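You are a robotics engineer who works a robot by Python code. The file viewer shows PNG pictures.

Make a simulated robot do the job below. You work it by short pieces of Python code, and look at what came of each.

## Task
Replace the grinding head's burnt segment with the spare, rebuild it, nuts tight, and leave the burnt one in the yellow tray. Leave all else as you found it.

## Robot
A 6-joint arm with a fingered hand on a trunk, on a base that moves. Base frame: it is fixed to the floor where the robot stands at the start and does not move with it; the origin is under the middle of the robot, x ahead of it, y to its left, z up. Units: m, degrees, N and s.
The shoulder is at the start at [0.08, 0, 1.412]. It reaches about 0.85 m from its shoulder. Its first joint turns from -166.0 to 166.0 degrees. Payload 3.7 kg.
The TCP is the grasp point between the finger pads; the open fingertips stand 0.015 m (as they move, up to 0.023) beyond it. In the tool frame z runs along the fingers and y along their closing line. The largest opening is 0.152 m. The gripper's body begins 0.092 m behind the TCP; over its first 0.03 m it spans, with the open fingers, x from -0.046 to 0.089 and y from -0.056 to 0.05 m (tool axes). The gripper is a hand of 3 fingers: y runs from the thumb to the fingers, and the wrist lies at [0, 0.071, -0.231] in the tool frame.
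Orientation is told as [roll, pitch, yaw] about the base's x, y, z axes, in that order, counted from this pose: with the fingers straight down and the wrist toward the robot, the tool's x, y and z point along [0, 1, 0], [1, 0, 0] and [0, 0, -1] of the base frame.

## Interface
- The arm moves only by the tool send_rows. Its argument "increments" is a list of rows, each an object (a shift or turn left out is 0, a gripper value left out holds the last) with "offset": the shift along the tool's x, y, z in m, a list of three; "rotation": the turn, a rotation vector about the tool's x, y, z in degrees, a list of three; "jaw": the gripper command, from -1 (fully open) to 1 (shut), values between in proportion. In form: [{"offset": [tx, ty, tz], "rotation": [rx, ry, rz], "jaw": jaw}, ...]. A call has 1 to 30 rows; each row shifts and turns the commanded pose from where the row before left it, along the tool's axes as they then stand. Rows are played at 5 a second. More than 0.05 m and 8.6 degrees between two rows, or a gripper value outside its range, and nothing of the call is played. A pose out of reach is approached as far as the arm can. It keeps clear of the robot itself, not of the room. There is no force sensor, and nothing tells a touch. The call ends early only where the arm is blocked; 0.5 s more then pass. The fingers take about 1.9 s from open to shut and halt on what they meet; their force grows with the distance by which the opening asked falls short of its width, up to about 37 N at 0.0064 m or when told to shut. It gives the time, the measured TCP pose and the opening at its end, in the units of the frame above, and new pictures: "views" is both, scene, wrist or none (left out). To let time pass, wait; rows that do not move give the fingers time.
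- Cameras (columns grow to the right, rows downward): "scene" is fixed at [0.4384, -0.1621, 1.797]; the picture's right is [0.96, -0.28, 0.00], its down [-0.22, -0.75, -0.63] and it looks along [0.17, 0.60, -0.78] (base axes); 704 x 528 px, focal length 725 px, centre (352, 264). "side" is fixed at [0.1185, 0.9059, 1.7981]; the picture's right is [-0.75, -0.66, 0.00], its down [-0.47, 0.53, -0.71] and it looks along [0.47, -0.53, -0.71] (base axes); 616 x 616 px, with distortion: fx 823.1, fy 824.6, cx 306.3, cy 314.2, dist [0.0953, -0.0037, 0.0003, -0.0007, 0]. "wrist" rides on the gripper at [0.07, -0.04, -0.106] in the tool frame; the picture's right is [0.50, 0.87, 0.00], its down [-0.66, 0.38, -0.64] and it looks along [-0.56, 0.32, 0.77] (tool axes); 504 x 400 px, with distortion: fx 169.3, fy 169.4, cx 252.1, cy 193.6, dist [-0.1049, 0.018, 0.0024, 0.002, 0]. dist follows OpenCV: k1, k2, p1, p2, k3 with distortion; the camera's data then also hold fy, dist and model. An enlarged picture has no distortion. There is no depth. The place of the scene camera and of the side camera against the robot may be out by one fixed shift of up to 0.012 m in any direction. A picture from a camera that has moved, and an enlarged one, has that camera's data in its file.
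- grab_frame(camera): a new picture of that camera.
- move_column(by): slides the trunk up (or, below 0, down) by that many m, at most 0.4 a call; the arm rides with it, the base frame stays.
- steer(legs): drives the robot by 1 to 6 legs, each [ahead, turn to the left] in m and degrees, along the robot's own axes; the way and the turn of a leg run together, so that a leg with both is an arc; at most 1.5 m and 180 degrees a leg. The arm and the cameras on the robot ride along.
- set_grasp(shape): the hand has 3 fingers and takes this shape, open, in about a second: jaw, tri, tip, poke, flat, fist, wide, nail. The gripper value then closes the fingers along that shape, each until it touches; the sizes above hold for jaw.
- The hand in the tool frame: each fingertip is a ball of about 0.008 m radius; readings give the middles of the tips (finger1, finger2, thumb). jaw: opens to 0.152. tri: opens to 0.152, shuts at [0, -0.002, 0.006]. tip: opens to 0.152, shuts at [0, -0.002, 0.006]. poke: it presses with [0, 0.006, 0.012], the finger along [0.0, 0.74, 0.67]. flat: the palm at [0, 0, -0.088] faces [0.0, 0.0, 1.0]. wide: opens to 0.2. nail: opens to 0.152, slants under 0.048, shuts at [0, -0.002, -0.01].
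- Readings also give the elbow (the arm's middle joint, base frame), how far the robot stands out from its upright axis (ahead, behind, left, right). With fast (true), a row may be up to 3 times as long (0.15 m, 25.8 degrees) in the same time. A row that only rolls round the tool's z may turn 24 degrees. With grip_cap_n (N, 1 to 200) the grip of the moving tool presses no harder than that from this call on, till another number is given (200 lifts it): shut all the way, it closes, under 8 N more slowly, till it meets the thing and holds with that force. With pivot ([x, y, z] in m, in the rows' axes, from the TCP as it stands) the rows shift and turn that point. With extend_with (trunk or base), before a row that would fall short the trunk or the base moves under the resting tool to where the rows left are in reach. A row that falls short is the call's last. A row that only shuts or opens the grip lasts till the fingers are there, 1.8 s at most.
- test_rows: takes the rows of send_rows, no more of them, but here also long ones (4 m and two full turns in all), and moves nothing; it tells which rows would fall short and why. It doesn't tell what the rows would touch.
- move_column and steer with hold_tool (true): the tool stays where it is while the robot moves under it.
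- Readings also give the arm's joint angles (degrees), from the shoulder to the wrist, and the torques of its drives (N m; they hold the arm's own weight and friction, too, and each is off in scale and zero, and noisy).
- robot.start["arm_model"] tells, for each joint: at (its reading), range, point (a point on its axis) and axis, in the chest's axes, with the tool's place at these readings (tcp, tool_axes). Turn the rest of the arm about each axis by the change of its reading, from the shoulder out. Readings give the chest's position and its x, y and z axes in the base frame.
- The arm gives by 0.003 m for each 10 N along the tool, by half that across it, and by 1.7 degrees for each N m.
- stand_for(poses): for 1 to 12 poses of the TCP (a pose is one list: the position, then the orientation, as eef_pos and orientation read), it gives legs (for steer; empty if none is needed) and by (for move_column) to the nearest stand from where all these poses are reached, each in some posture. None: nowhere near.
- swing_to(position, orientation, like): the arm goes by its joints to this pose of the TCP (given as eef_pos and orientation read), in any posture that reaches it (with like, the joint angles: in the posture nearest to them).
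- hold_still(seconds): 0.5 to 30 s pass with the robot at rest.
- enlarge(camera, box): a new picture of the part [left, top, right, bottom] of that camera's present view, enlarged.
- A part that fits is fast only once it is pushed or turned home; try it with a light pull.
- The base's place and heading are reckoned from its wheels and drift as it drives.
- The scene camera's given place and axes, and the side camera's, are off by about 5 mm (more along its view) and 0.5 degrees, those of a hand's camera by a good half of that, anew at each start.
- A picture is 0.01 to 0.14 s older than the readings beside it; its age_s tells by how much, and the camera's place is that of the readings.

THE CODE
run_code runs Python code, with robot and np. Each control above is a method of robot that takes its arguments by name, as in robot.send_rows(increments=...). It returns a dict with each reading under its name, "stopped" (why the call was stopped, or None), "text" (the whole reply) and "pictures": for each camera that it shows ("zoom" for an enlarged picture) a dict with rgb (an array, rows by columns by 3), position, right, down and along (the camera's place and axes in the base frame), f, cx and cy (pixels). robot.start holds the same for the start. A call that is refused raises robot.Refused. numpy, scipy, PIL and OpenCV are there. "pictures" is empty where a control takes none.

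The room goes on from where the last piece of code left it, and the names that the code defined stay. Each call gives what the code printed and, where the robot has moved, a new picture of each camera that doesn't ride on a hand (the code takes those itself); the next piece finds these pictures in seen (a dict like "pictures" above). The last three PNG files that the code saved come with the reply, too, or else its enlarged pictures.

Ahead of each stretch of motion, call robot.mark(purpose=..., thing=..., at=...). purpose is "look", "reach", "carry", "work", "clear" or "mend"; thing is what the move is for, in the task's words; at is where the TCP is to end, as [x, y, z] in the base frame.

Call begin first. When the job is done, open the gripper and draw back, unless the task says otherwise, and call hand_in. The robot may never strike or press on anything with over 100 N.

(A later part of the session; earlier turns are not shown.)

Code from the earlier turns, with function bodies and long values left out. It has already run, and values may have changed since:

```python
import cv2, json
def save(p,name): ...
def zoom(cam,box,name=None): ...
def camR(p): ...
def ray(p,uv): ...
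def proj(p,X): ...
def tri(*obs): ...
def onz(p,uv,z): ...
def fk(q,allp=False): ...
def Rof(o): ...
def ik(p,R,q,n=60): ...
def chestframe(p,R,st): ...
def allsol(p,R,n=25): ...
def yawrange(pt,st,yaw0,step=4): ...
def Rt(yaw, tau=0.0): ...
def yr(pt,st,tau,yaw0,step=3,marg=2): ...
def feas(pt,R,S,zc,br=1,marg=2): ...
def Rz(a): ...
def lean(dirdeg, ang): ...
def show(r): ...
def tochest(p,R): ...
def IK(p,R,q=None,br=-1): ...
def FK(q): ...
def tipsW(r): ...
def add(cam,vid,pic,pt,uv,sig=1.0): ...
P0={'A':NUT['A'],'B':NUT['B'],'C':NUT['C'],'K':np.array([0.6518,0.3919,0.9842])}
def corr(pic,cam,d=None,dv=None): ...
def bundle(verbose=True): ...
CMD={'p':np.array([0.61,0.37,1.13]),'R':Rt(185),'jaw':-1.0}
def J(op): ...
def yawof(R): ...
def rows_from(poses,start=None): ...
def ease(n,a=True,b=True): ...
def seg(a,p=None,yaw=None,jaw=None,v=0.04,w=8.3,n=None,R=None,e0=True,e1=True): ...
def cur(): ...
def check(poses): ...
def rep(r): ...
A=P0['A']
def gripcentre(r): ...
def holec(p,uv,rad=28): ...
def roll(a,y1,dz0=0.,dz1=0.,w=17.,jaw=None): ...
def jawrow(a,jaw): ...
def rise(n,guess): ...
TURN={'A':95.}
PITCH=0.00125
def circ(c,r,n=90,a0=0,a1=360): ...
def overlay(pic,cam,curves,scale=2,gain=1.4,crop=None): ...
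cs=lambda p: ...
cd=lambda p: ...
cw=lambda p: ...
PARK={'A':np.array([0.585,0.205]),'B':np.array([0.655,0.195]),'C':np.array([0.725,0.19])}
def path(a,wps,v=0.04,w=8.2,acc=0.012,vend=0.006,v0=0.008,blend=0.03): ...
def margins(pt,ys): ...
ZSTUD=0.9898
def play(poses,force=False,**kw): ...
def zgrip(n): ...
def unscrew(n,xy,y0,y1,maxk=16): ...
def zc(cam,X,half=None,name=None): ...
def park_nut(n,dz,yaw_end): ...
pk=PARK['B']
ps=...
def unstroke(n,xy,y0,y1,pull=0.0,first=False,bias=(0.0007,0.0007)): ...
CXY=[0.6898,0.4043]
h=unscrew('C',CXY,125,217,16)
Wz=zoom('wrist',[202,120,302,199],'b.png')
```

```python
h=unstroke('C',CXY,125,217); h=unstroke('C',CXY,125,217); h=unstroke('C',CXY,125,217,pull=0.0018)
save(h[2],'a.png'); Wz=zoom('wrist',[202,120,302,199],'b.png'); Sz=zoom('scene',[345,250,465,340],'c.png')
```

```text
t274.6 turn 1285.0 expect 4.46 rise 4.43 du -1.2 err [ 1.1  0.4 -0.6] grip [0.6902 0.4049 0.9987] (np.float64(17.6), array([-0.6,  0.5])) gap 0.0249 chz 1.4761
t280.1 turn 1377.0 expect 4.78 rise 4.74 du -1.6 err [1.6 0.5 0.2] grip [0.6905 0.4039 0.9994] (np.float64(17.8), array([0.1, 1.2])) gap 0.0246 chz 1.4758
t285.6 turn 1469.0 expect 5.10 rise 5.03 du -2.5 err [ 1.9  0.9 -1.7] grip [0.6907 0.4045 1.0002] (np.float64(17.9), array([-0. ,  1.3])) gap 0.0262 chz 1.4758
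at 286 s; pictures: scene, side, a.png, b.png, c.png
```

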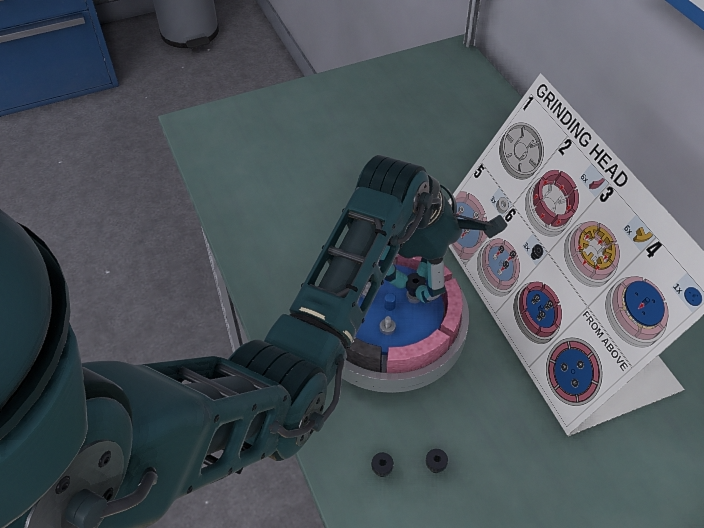

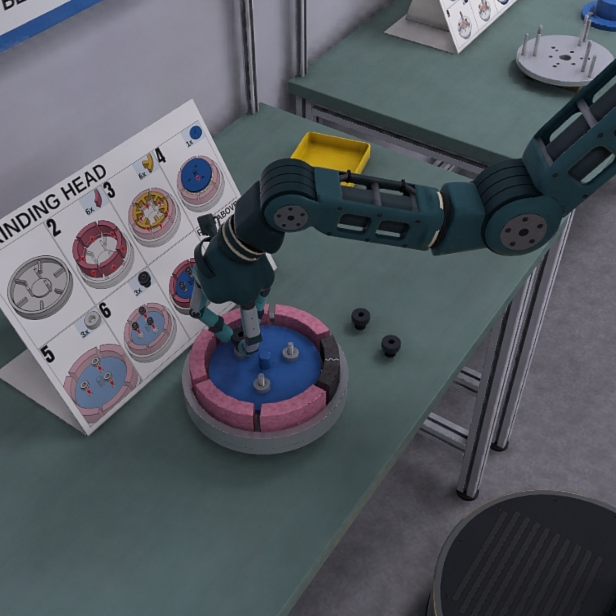

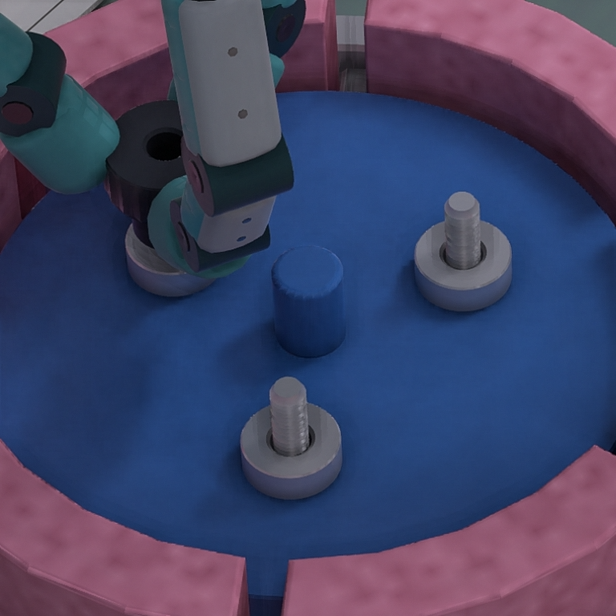

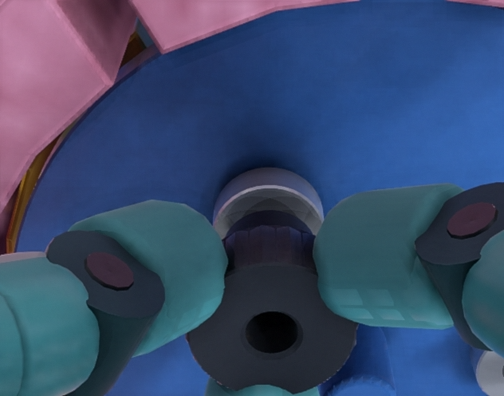

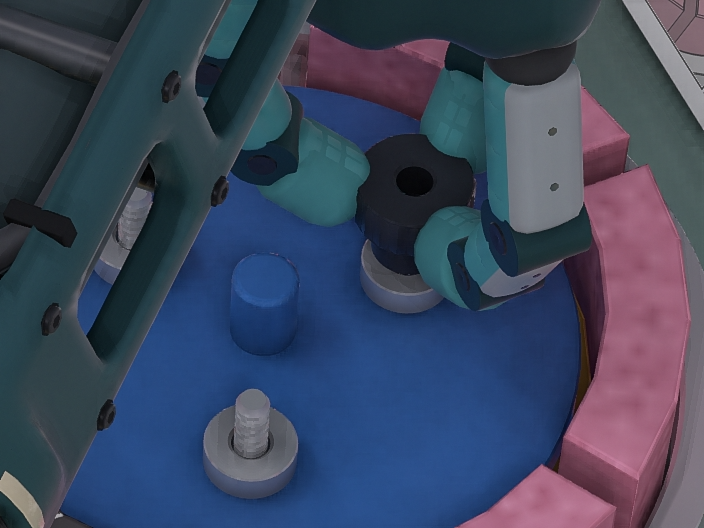

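```python
h=unstroke('C',CXY,125,210,pull=0.0018)
save(h[2],'a.png'); Wz=zoom('wrist',[202,120,302,199],'b.png'); Sz=zoom('scene',[345,250,465,340],'c.png')
```

```text
t290.9 turn 1554.0 expect 5.40 rise 7.45 du 13.5 err [ 2.6 -0.3  1.9] grip [0.6898 0.403  1.0049] (np.float64(17.7), array([-0.5,  2.8])) gap 0.0259 chz 1.4771
at 291 s; pictures: scene, side, a.png, b.png, c.png
```

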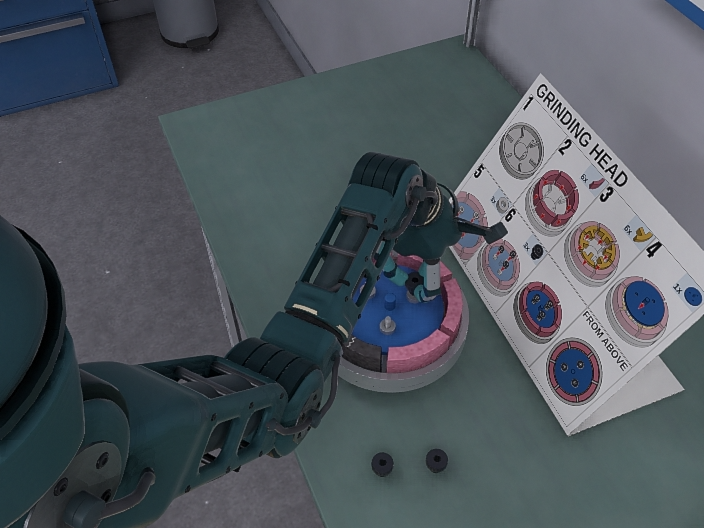

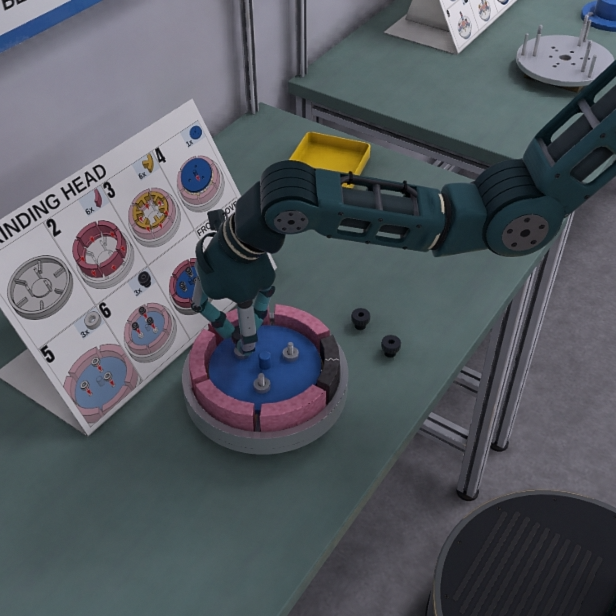

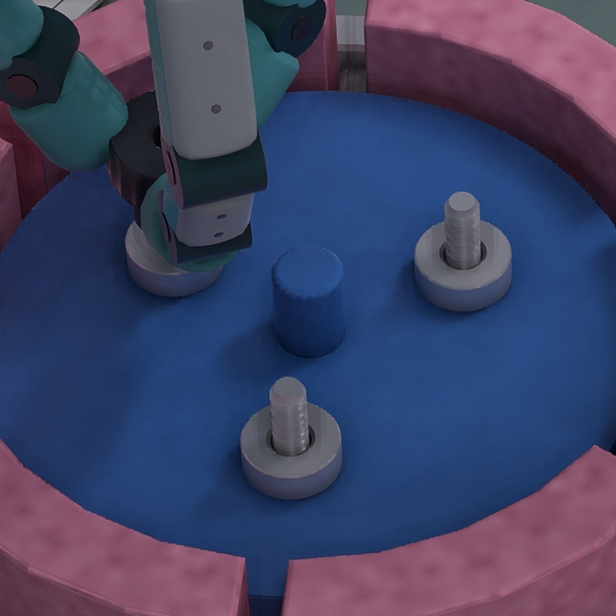

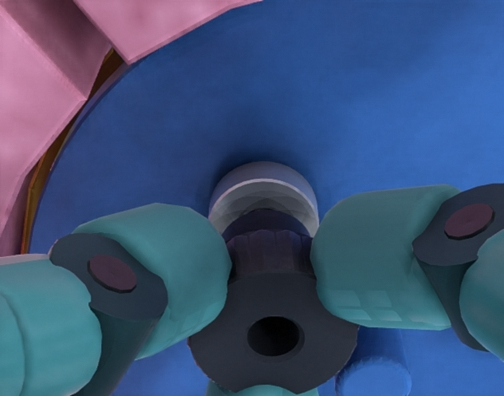

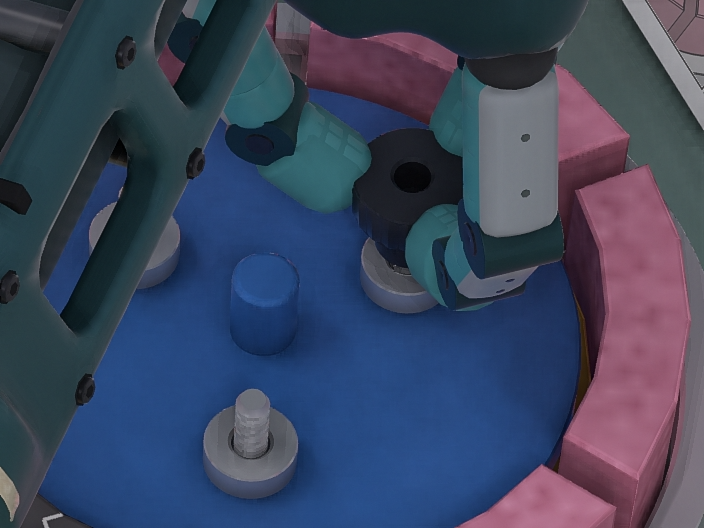

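```python
r=park_nut('C',0.0008,168)
zoom('wrist',[202,120,302,199],'a.png')
robot.mark(purpose='clear',thing='third nut',at=[0.725,0.19,0.95])
r=play(jawrow(cur(),J(0.038))); WpC=zoom('wrist',[202,125,302,204])
zD=zoom('side',[213,310,316,413],'b.png'); zS=zoom('scene',[330,255,450,345],'c.png')
```

```text
18 (9.8, 3, array([ -41.,   31.,    0.,   78.,  -12.,  -71., -162.]))
t295.0 cmd [0.725 0.19  0.905] yaw 168.0 | err mm [ 0.5 -1.9  2.5] deg [-0.1 -0.1 -0.2] gap 0.026 tipr [18.4 19.3 16.1] tipz [3.4 4.9 3. ] chz 1.4762
    q [-20.8, 14.7, 0.0, 79.0, -27.6, -63.7, -134.4] tq [-0.46, 9.33, 0.78, 4.05, -0.27, 0.41, 0.01]
t296.5 cmd [0.725 0.19  0.905] yaw 168.0 | err mm [ 0.2 -1.8  1.9] deg [-0.1 -0.1 -0.2] gap 0.0362 tipr [26.  26.3 26.3] tipz [5.8 6.7 5.5] chz 1.4762
    q [-20.8, 14.6, 0.0, 78.9, -27.6, -63.6, -134.3] tq [-0.38, 10.47, -0.07, 4.77, -0.35, 0.45, 0.04]
at 296 s; pictures: scene, side, a.png, b.png, c.png
```

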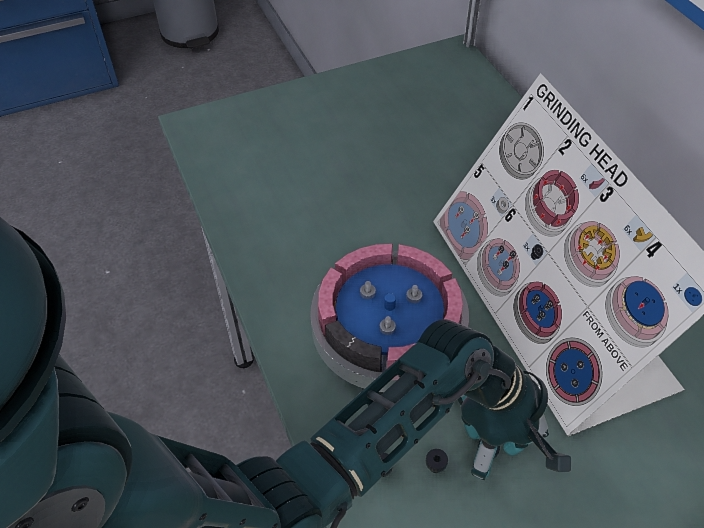

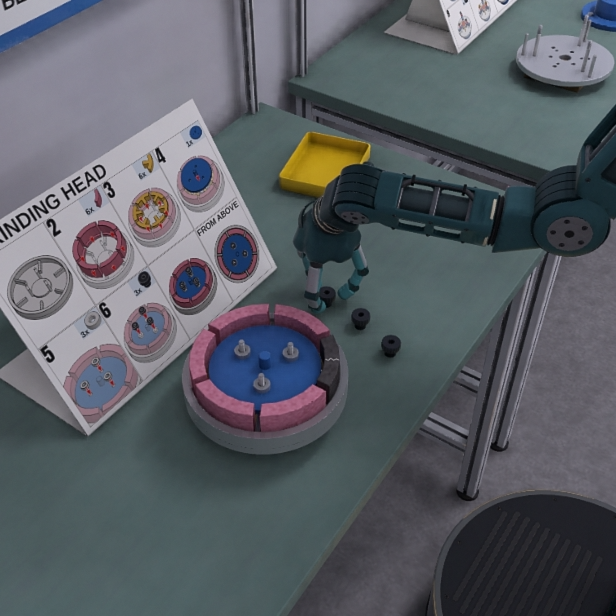

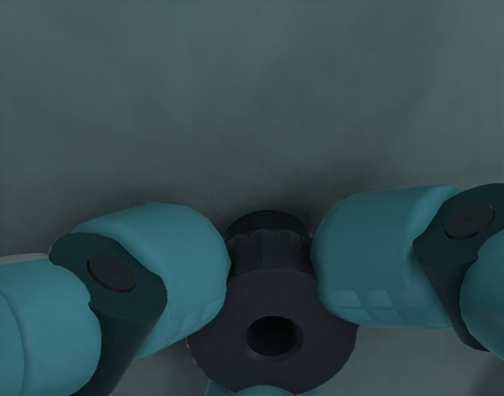

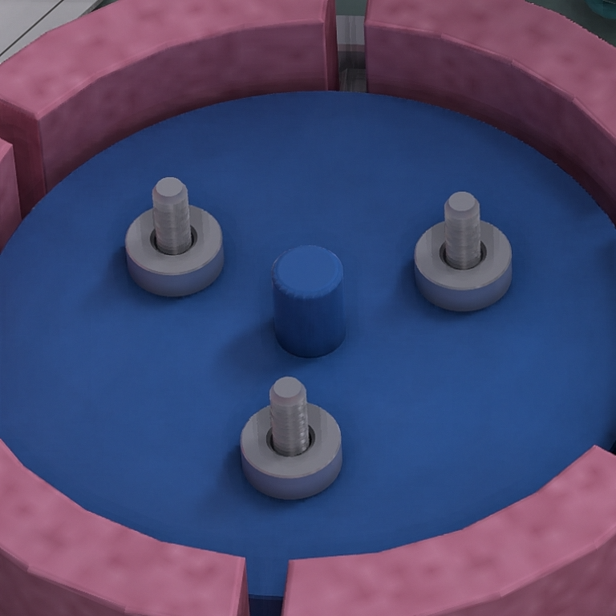

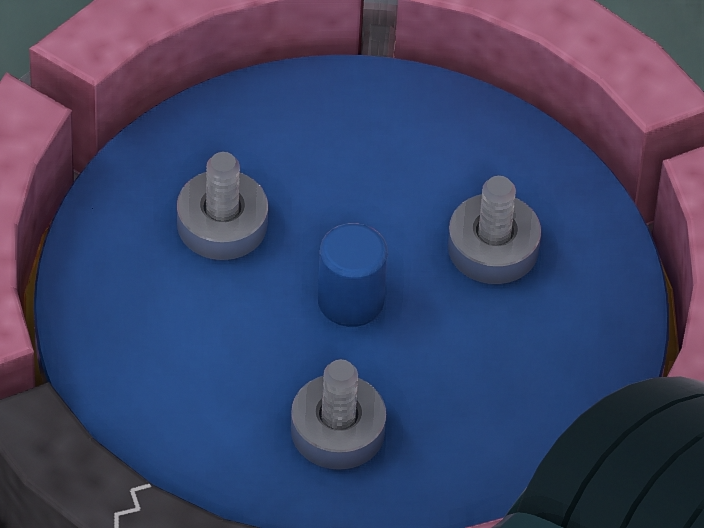

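```python
REFD,REFS=zD,zS
STUD={}
for n,a,b in [('A',(340.5,370.5),(461.5,202)),('B',(223,162.5),(288,388)),('C',(498.5,186.5),(170,187.5))]:
    STUD[n],e=tri((cs(zS),a),(cd(zD),b)); print(n,STUD[n],e)
K=P0['K']; pk=PARK['C']
robot.mark(purpose='reach',thing='blue plate (its knob)',at=[K[0],K[1],0.985])
ps=path(cur(),[([pk[0],pk[1],1.0],165,None),([0.70,0.27,1.04],152,J(0.032)),([K[0],K[1],1.04],134,J(0.028)),([K[0],K[1],1.008],128,None)],blend=0.04); print(len(ps),check(ps))
r=play(ps); Wz=zoom('wrist',[167,100,337,235],'b.png'); print(proj(cw(Wz),np.array([K,STUD['A'],STUD['B'],STUD['C']])),proj(cw(Wz),[np.array(r['eef_pos'])*[1,1,0]+[0,0,K[2]]]))
```

```text
A [0.6373 0.3648 0.9897] [-0. -0. -0.]
B [0.6289 0.4297 0.9895] [-0.0001 -0.     -0.    ]
C [0.6892 0.4046 0.9897] [-0.0001 -0.     -0.    ]
12 (7.1, 9, array([ -49.,   41.,    0.,   62.,  -41., -108.,  -88.]))
t299.4 cmd [0.6516 0.3995 1.008 ] yaw 128.0 | err mm [-0.2 -1.1  1.9] deg [ 0.1 -0.1 -0.1] gap 0.0274 tipr [22.8 23.2 21.5] tipz [7.  6.1 4.8] chz 1.4762
    q [-48.7, 42.1, 0.0, 54.2, -39.5, -106.1, -80.1] tq [0.2, 15.48, 0.6, 3.92, -0.4, -0.17, -0.02]
[[259.7662 208.1758]
 [261.7762  94.253 ]
 [353.9912 262.466 ]
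 [162.8111 261.8649]] [[259.07   205.2135]]
at 299 s; pictures: scene, side, b.png
```

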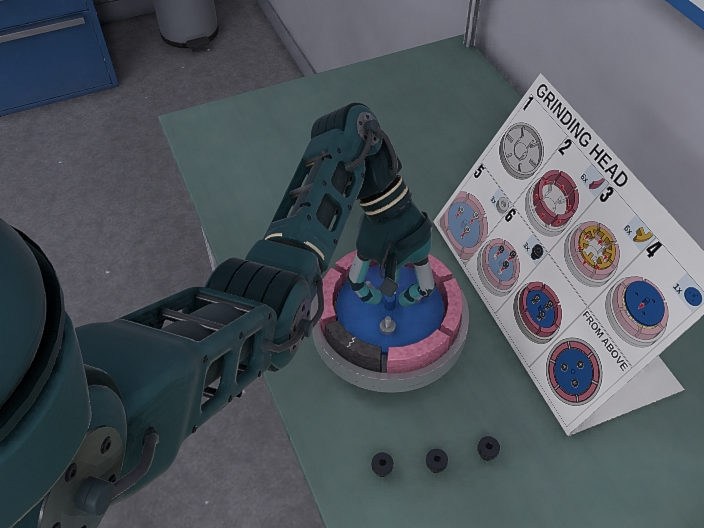

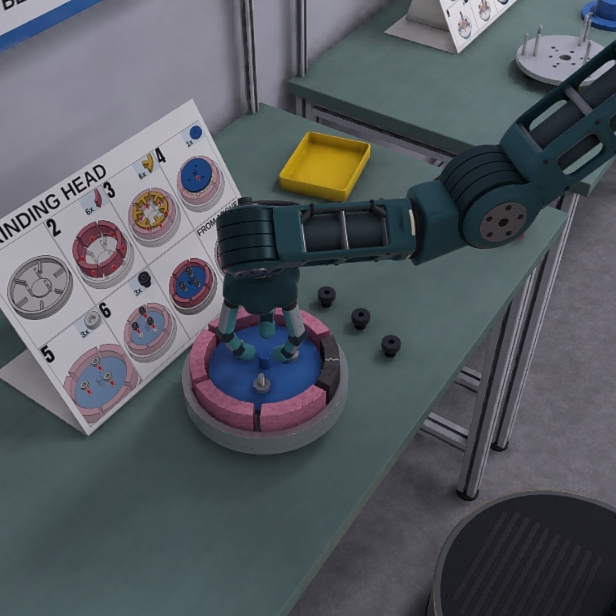

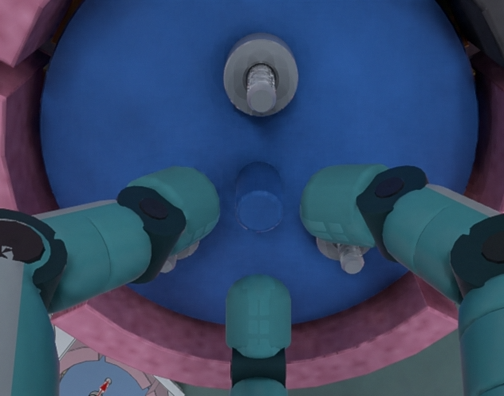

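```python
ps=seg(cur(),[K[0]+0.0004,K[1]+0.0013,0.984],v=0.009); ps.append(ps[-1]); ps+=jawrow(ps[-1],J(0.005))
r=play(ps); print(gripcentre(r))
WK0=zoom('wrist',[167,100,337,235],'a.png'); zoom('side',[213,310,316,413],'b.png'); zoom('scene',[330,255,450,345],'c.png')
```

```text
t302.5 cmd [0.652  0.4008 0.984 ] yaw 128.0 | err mm [ 1.4 -1.1  1.6] deg [0.1 0.1 0. ] gap 0.0164 tipr [13.2 12.7 11.8] tipz [3.7 3.9 4.1] chz 1.4758
    q [-48.7, 43.1, 0.0, 47.0, -38.5, -101.2, -76.3] tq [0.03, 18.79, 0.43, 4.99, -0.88, -0.37, 0.01]
(array([0.6527, 0.4002, 0.9817]), np.float64(12.6), array([0.2, 0.8]))
at 303 s; pictures: scene, side, a.png, b.png, c.png
```

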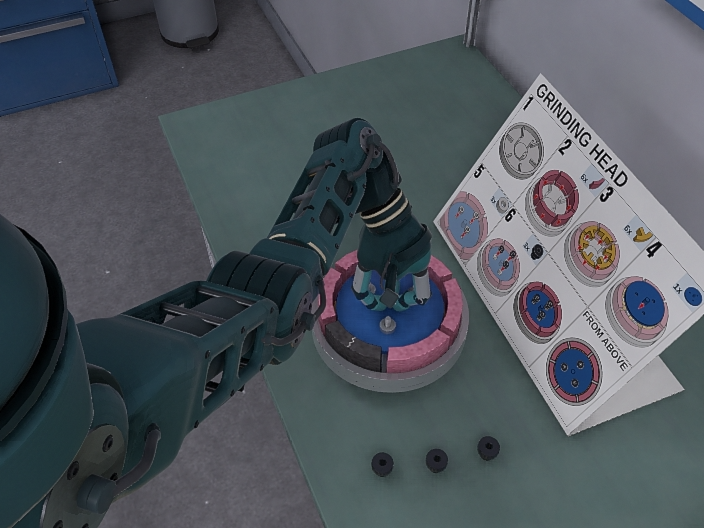

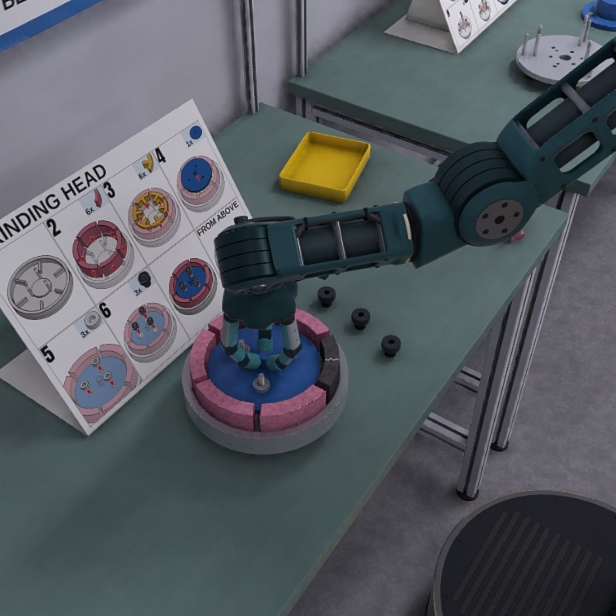

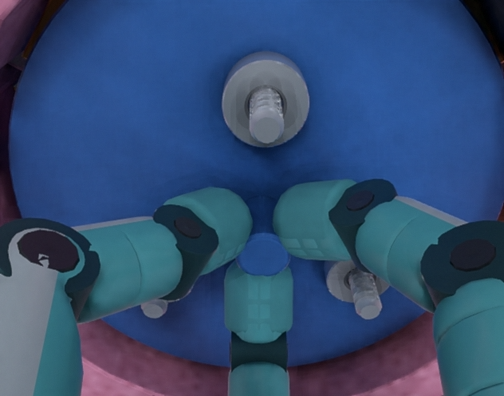

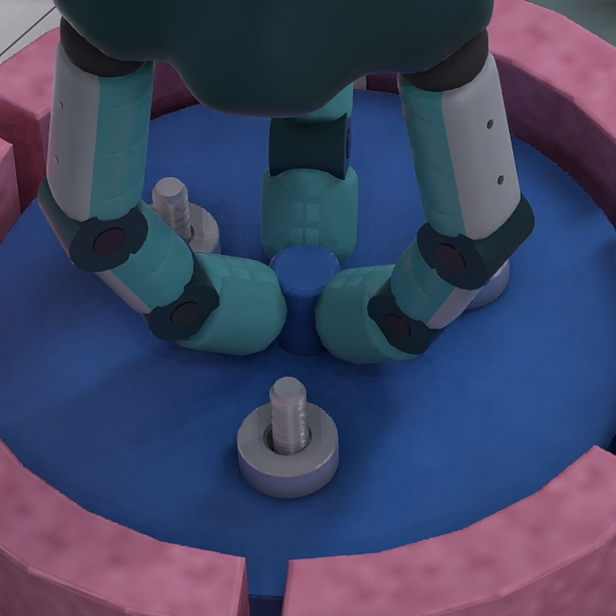

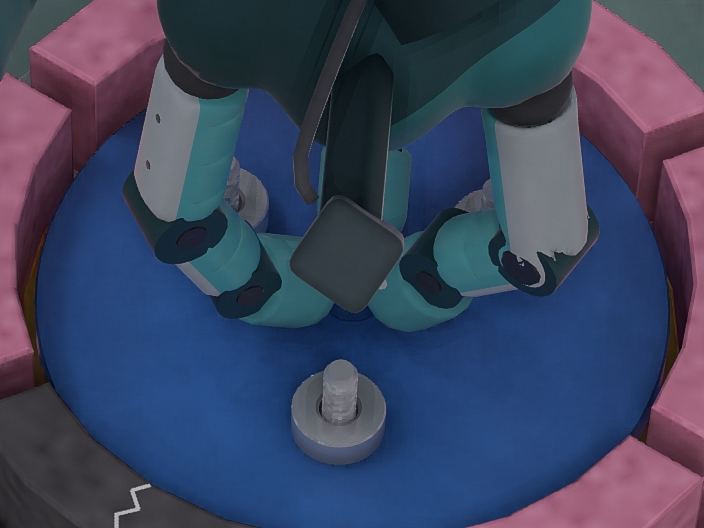

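```python
robot.mark(purpose='carry',thing='blue plate with the washers, to the table',at=[0.70,0.05,0.906])
p0=CMD['p']+[-0.0004,-0.0007,0]
ps=seg(cur(),p0+[0,0,0.004],v=0.002,e1=False); ps+=seg(ps[-1],p0+[0,0,0.013],v=0.004,e0=False)
r=play(ps); print(gripcentre(r))
WK1=zoom('wrist',[167,100,337,235],'a.png'); zoom('side',[213,310,316,413],'b.png'); zoom('scene',[330,255,450,345],'c.png')
```

```text
t304.5 cmd [0.6516 0.4001 0.997 ] yaw 128.0 | err mm [-0.   0.5  4. ] deg [ 0.1 -0.  -0. ] gap 0.0164 tipr [13.2 12.7 11.8] tipz [3.7 3.9 4.1] chz 1.4758
    q [-48.7, 42.5, 0.0, 51.2, -39.0, -104.1, -78.5] tq [-0.76, 18.71, 0.79, 5.01, -0.79, -0.29, 0.04]
(array([0.6509, 0.4011, 0.9971]), np.float64(12.6), array([0.2, 0.8]))
at 305 s; pictures: scene, side, a.png, b.png, c.png
```

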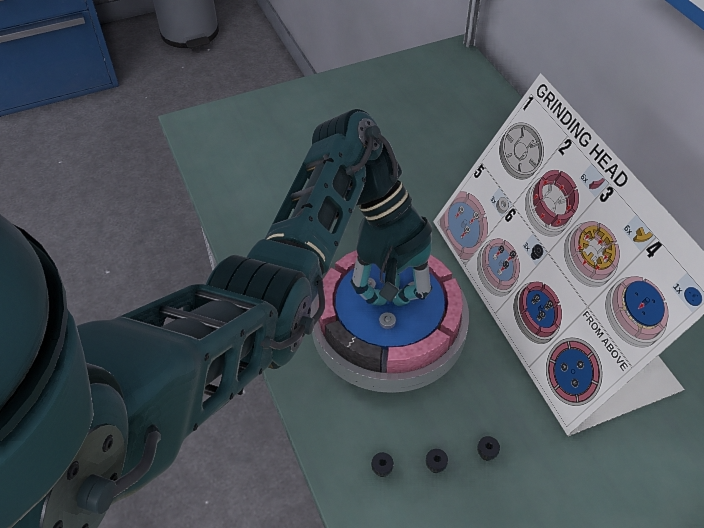

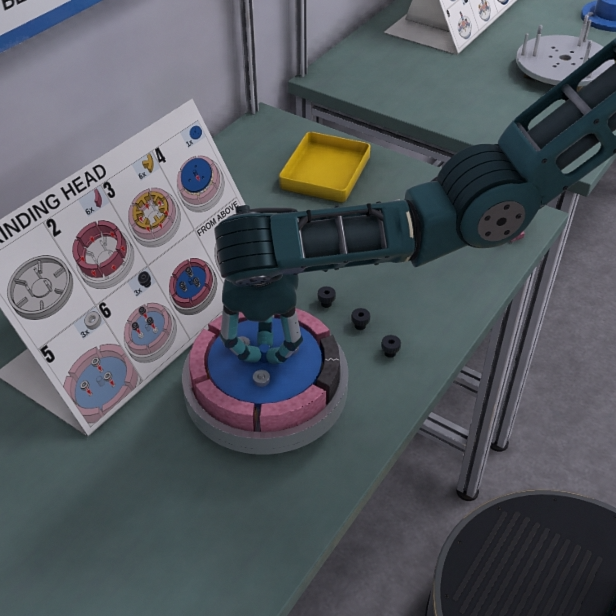

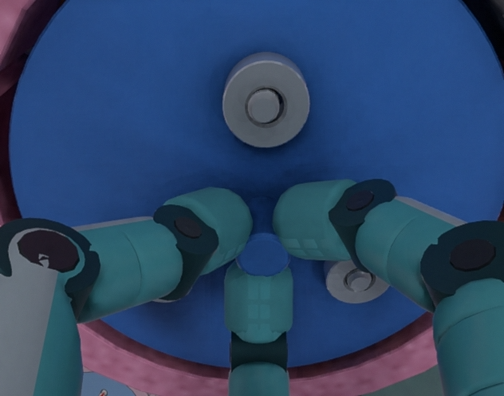

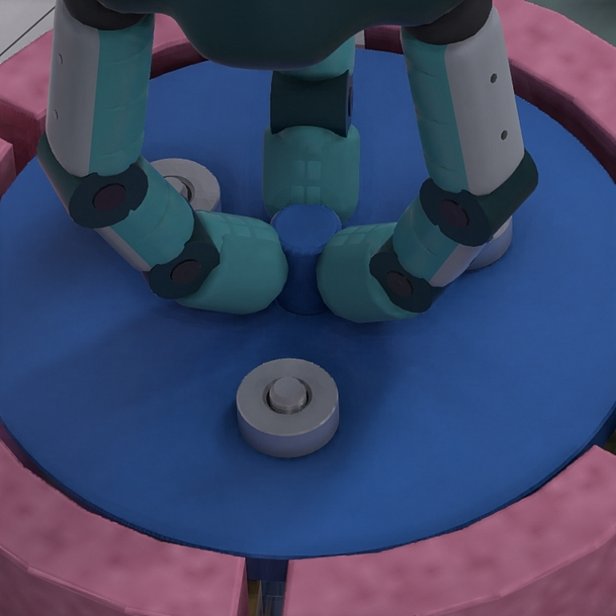

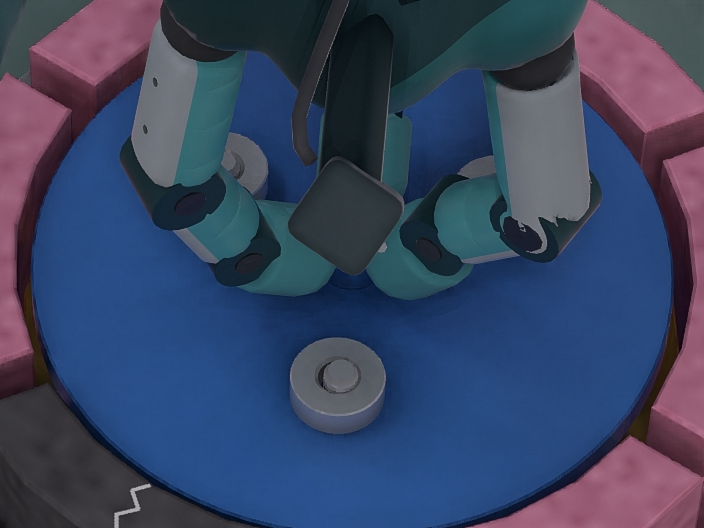

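```python
ps=seg(cur(),p0+[0,0,0.047],v=0.005)
r=play(ps); print(gripcentre(r))
WK2=zoom('wrist',[167,100,337,235],'a.png'); DK2=zoom('side',[195,275,335,415],'b.png'); SK2=zoom('scene',[320,235,460,340],'c.png'); CK2=cur()
```

```text
t306.8 cmd [0.6516 0.4001 1.031 ] yaw 128.0 | err mm [ 2.1 -1.2  2.9] deg [ 0.1 -0.  -0. ] gap 0.0162 tipr [13.2 12.7 11.8] tipz [3.7 3.9 4.1] chz 1.4758
    q [-48.6, 42.3, 0.0, 59.1, -40.5, -109.9, -83.7] tq [-0.16, 18.73, 0.73, 4.46, -0.75, -0.11, 0.11]
(array([0.653 , 0.3994, 1.03  ]), np.float64(12.6), array([0.2, 0.8]))
at 307 s; pictures: scene, side, a.png, b.png, c.png
```

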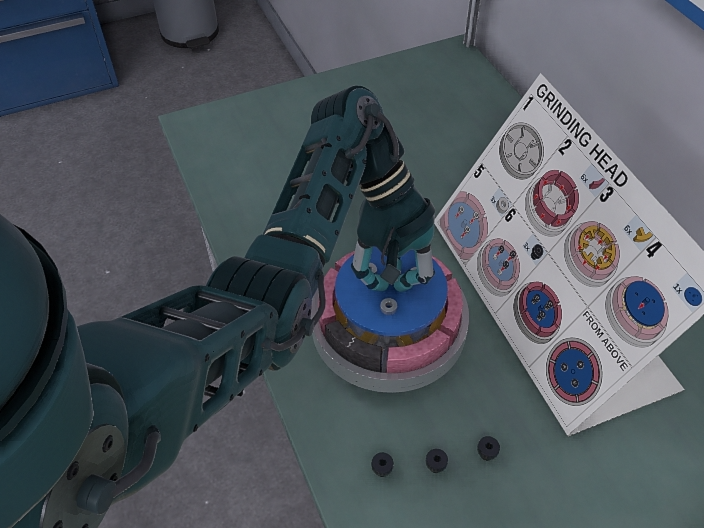

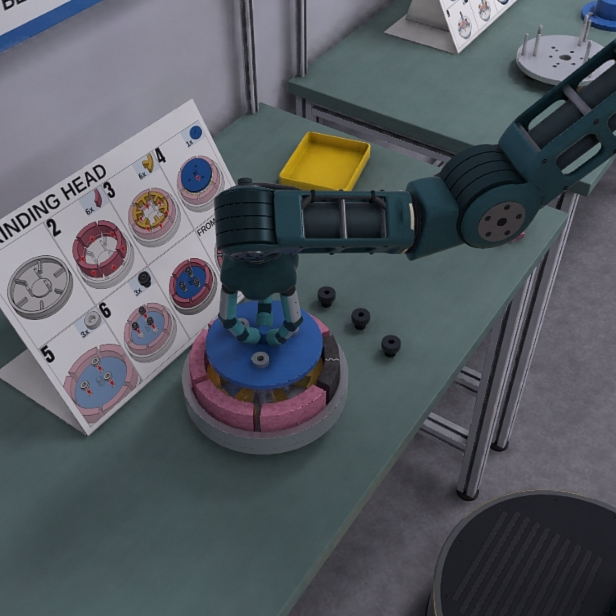

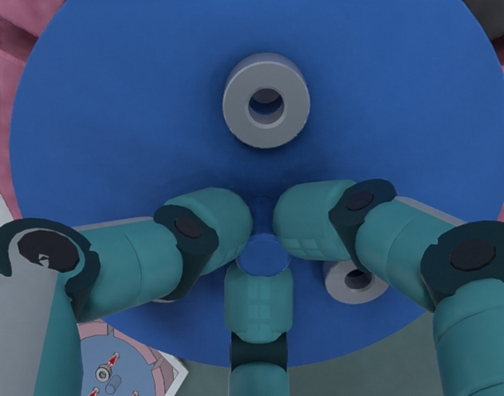

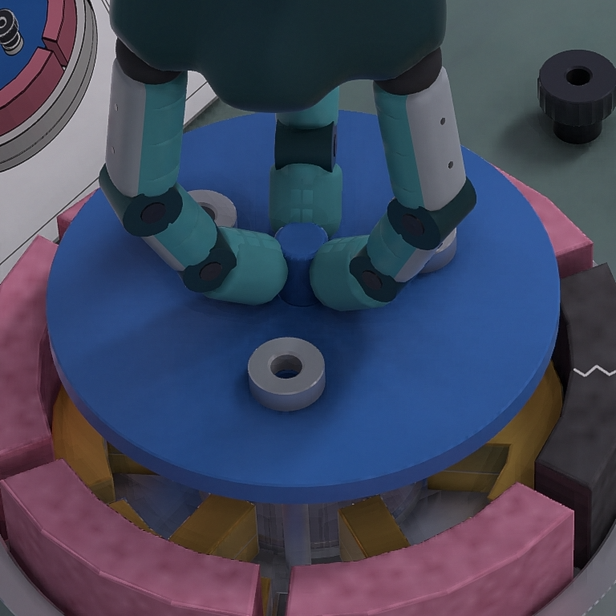

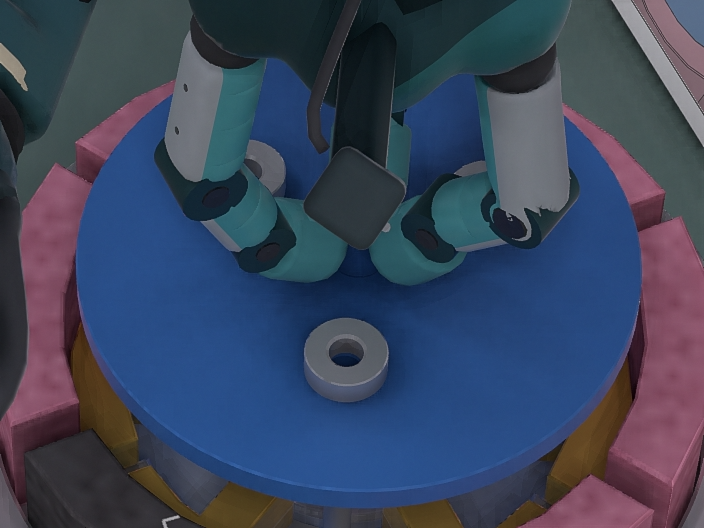

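```python
PP=np.array([0.70,0.05])
ps=path(cur(),[([0.685,0.17,1.031],137,None),([PP[0],PP[1],0.985],140,None),([PP[0],PP[1],0.914],140,None)],v=0.028,acc=0.006,v0=0.004,vend=0.004,blend=[0.05,0.035]); print(len(ps),check(ps))
r=play(ps)
zoom('wrist',[167,100,337,235],'a.png'); zc('side',[PP[0],PP[1],0.9],70,'b.png')
```

```text
20 (3.7, 3, array([ -45.,   35.,    0.,   73.,  -42., -111.,  -93.]))
t311.3 cmd [0.7   0.05  0.914] yaw 140.0 | err mm [ 1.  -2.2  2.7] deg [ 0.1  0.1 -0.4] gap 0.0162 tipr [13.2 12.7 11. ] tipz [3.7 3.9 4.4] chz 1.4765
    q [-4.8, 6.6, 0.0, 92.2, -31.7, -74.2, -125.9] tq [-0.43, 9.7, 0.54, 5.77, -0.7, 0.54, 0.05]
at 311 s; pictures: scene, side, a.png, b.png
```

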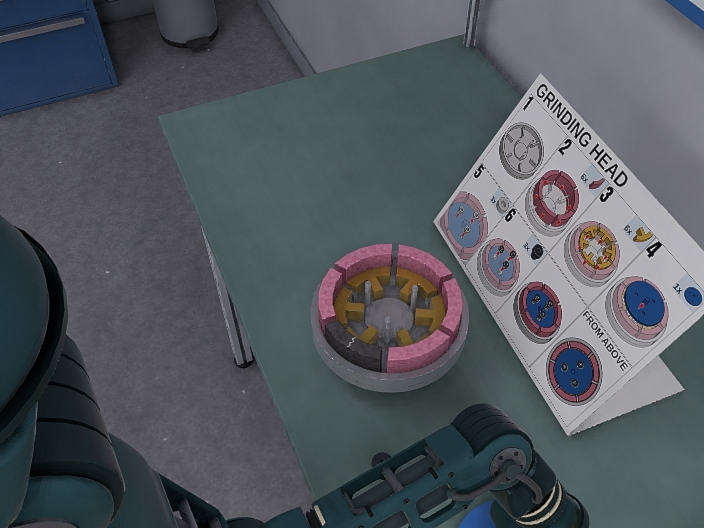

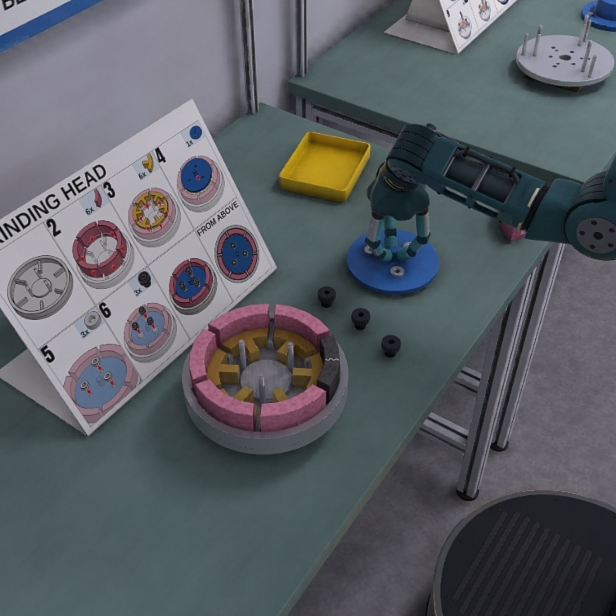

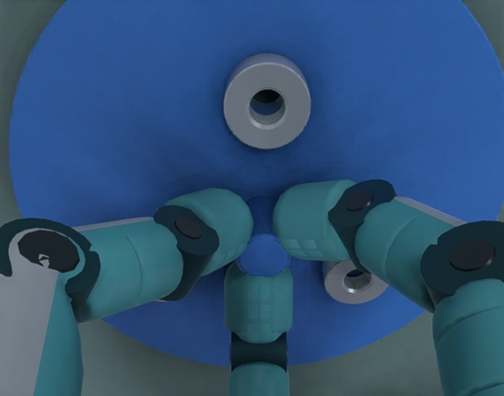

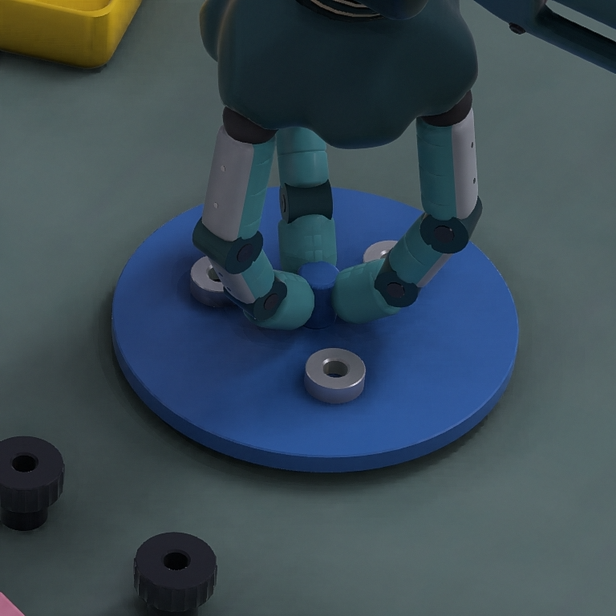

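```python
d0=zc('side',[PP[0],PP[1],0.9],52)
r=play(seg(cur(),[PP[0],PP[1],0.9065],v=0.0025))
d1=zc('side',[PP[0],PP[1],0.9],52,'b.png'); zoom('wrist',[167,100,337,235],'a.png')
def shift(a,b,box):
    x0,y0,x1,y1=box; ga=cv2.cvtColor(a['rgb'],cv2.COLOR_RGB2GRAY).astype(np.float32); gb=cv2.cvtColor(b['rgb'],cv2.COLOR_RGB2GRAY).astype(np.float32)
    m=40; X0,Y0=max(0,x0-m),max(0,y0-m)
    res=cv2.matchTemplate(gb[Y0:y1+m,X0:x1+m],ga[y0:y1,x0:x1],cv2.TM_CCOEFF_NORMED); _,mx,_,(u,v)=cv2.minMaxLoc(res)
    def sub(a,b,c): return 0.5*(a-c)/(a-2*b+c)
    du=sub(*res[v,u-1:u+2]) if 0<u<res.shape[1]-1 else 0; dv=sub(*res[v-1:v+2,u]) if 0<v<res.shape[0]-1 else 0
    return np.round([u+du+X0-x0,v+dv+Y0-y0,mx],2)
print('washer',shift(d0,d1,(295,360,390,440)),'hand',shift(d0,d1,(180,80,280,250)),np.diff(proj(cd(d0),[[0.7,0.05,0.901],[0.7,0.05,0.90]]),axis=0))
```

```text
t312.8 cmd [0.7    0.05   0.9065] yaw 140.0 | err mm [ 0.2 -1.8  2.3] deg [ 0.1  0.2 -0.2] gap 0.0162 tipr [13.2 12.7 12.6] tipz [3.7 3.9 4. ] chz 1.4765
    q [-4.7, 6.5, 0.0, 90.8, -31.9, -72.8, -125.1] tq [-0.17, 9.81, 0.69, 4.86, -0.66, 0.55, 0.0]
washer [ 0.44 19.84  0.98] hand [ 1.67 22.27  0.99] [[-0.2519  2.7236]]
at 313 s; pictures: scene, side, b.png, a.png
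```

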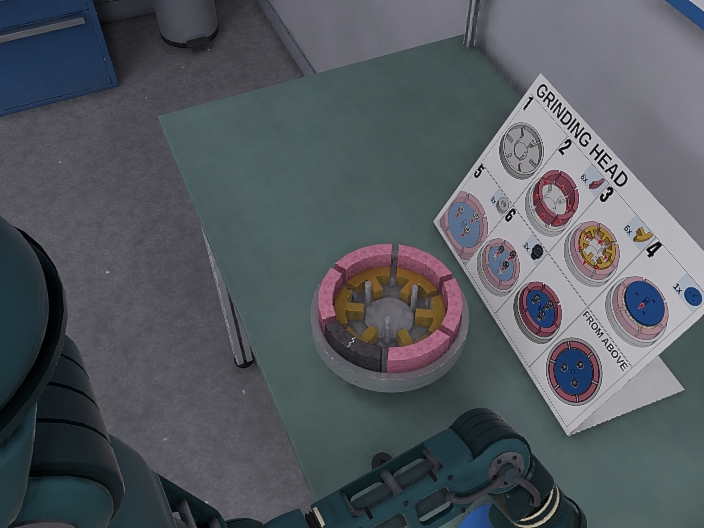

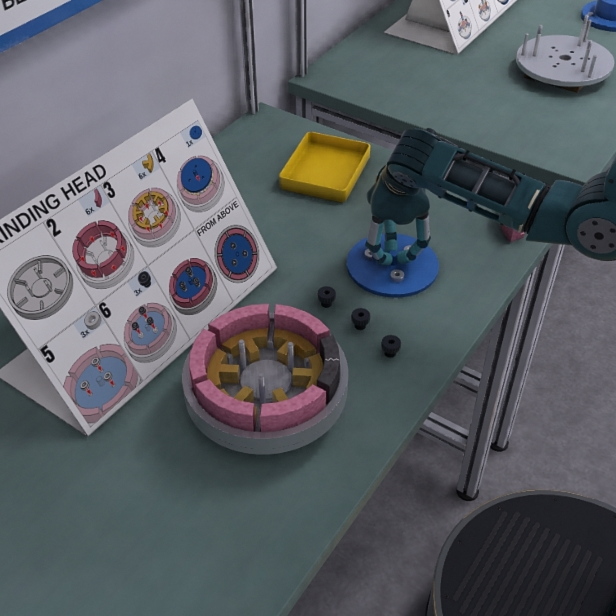

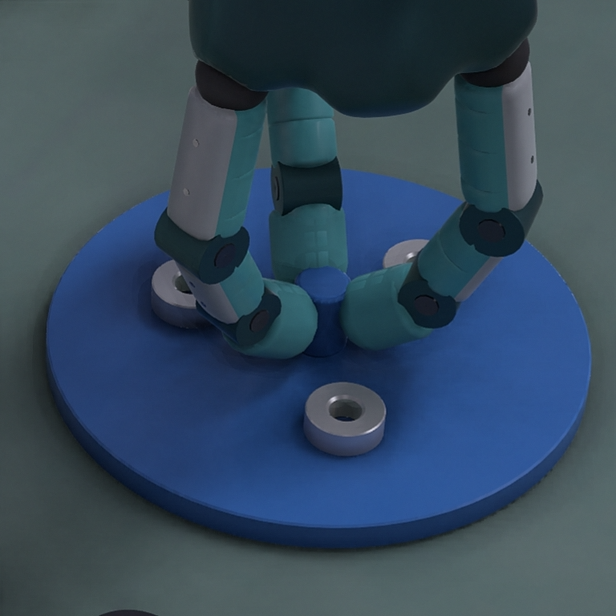

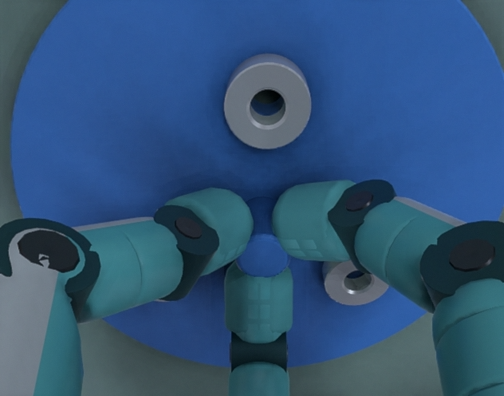

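```python
robot.mark(purpose='clear',thing='blue plate',at=[0.70,0.05,0.95])
ps=[(CMD['p']-[0,0,0.0008],CMD['R'],CMD['jaw'])]; ps.append(ps[-1]); ps+=jawrow(ps[-1],J(0.028))
r=play(ps); CPL=cur(); WPL=zoom('wrist',[167,100,337,235],'a.png'); DPL=zc('side',[PP[0],PP[1],0.9],52); print(shift(d1,DPL,(295,380,390,460)))
OS=zoom('scene',[315,265,435,355],'b.png'); OD=zoom('side',[235,315,338,418],'c.png')
```

```text
t314.6 cmd [0.7    0.05   0.9057] yaw 140.0 | err mm [ 0.1 -1.7  2.2] deg [ 0.1  0.1 -0.2] gap 0.0283 tipr [20.7 21.4 21.2] tipz [6.4 5.5 5.9] chz 1.4756
    q [-4.8, 6.5, 0.0, 90.5, -32.0, -72.7, -124.9] tq [-0.29, 8.44, 0.41, 4.37, -0.37, 0.38, 0.01]
[-0.01 -0.13  0.98]
at 315 s; pictures: scene, side, a.png, b.png, c.png
```

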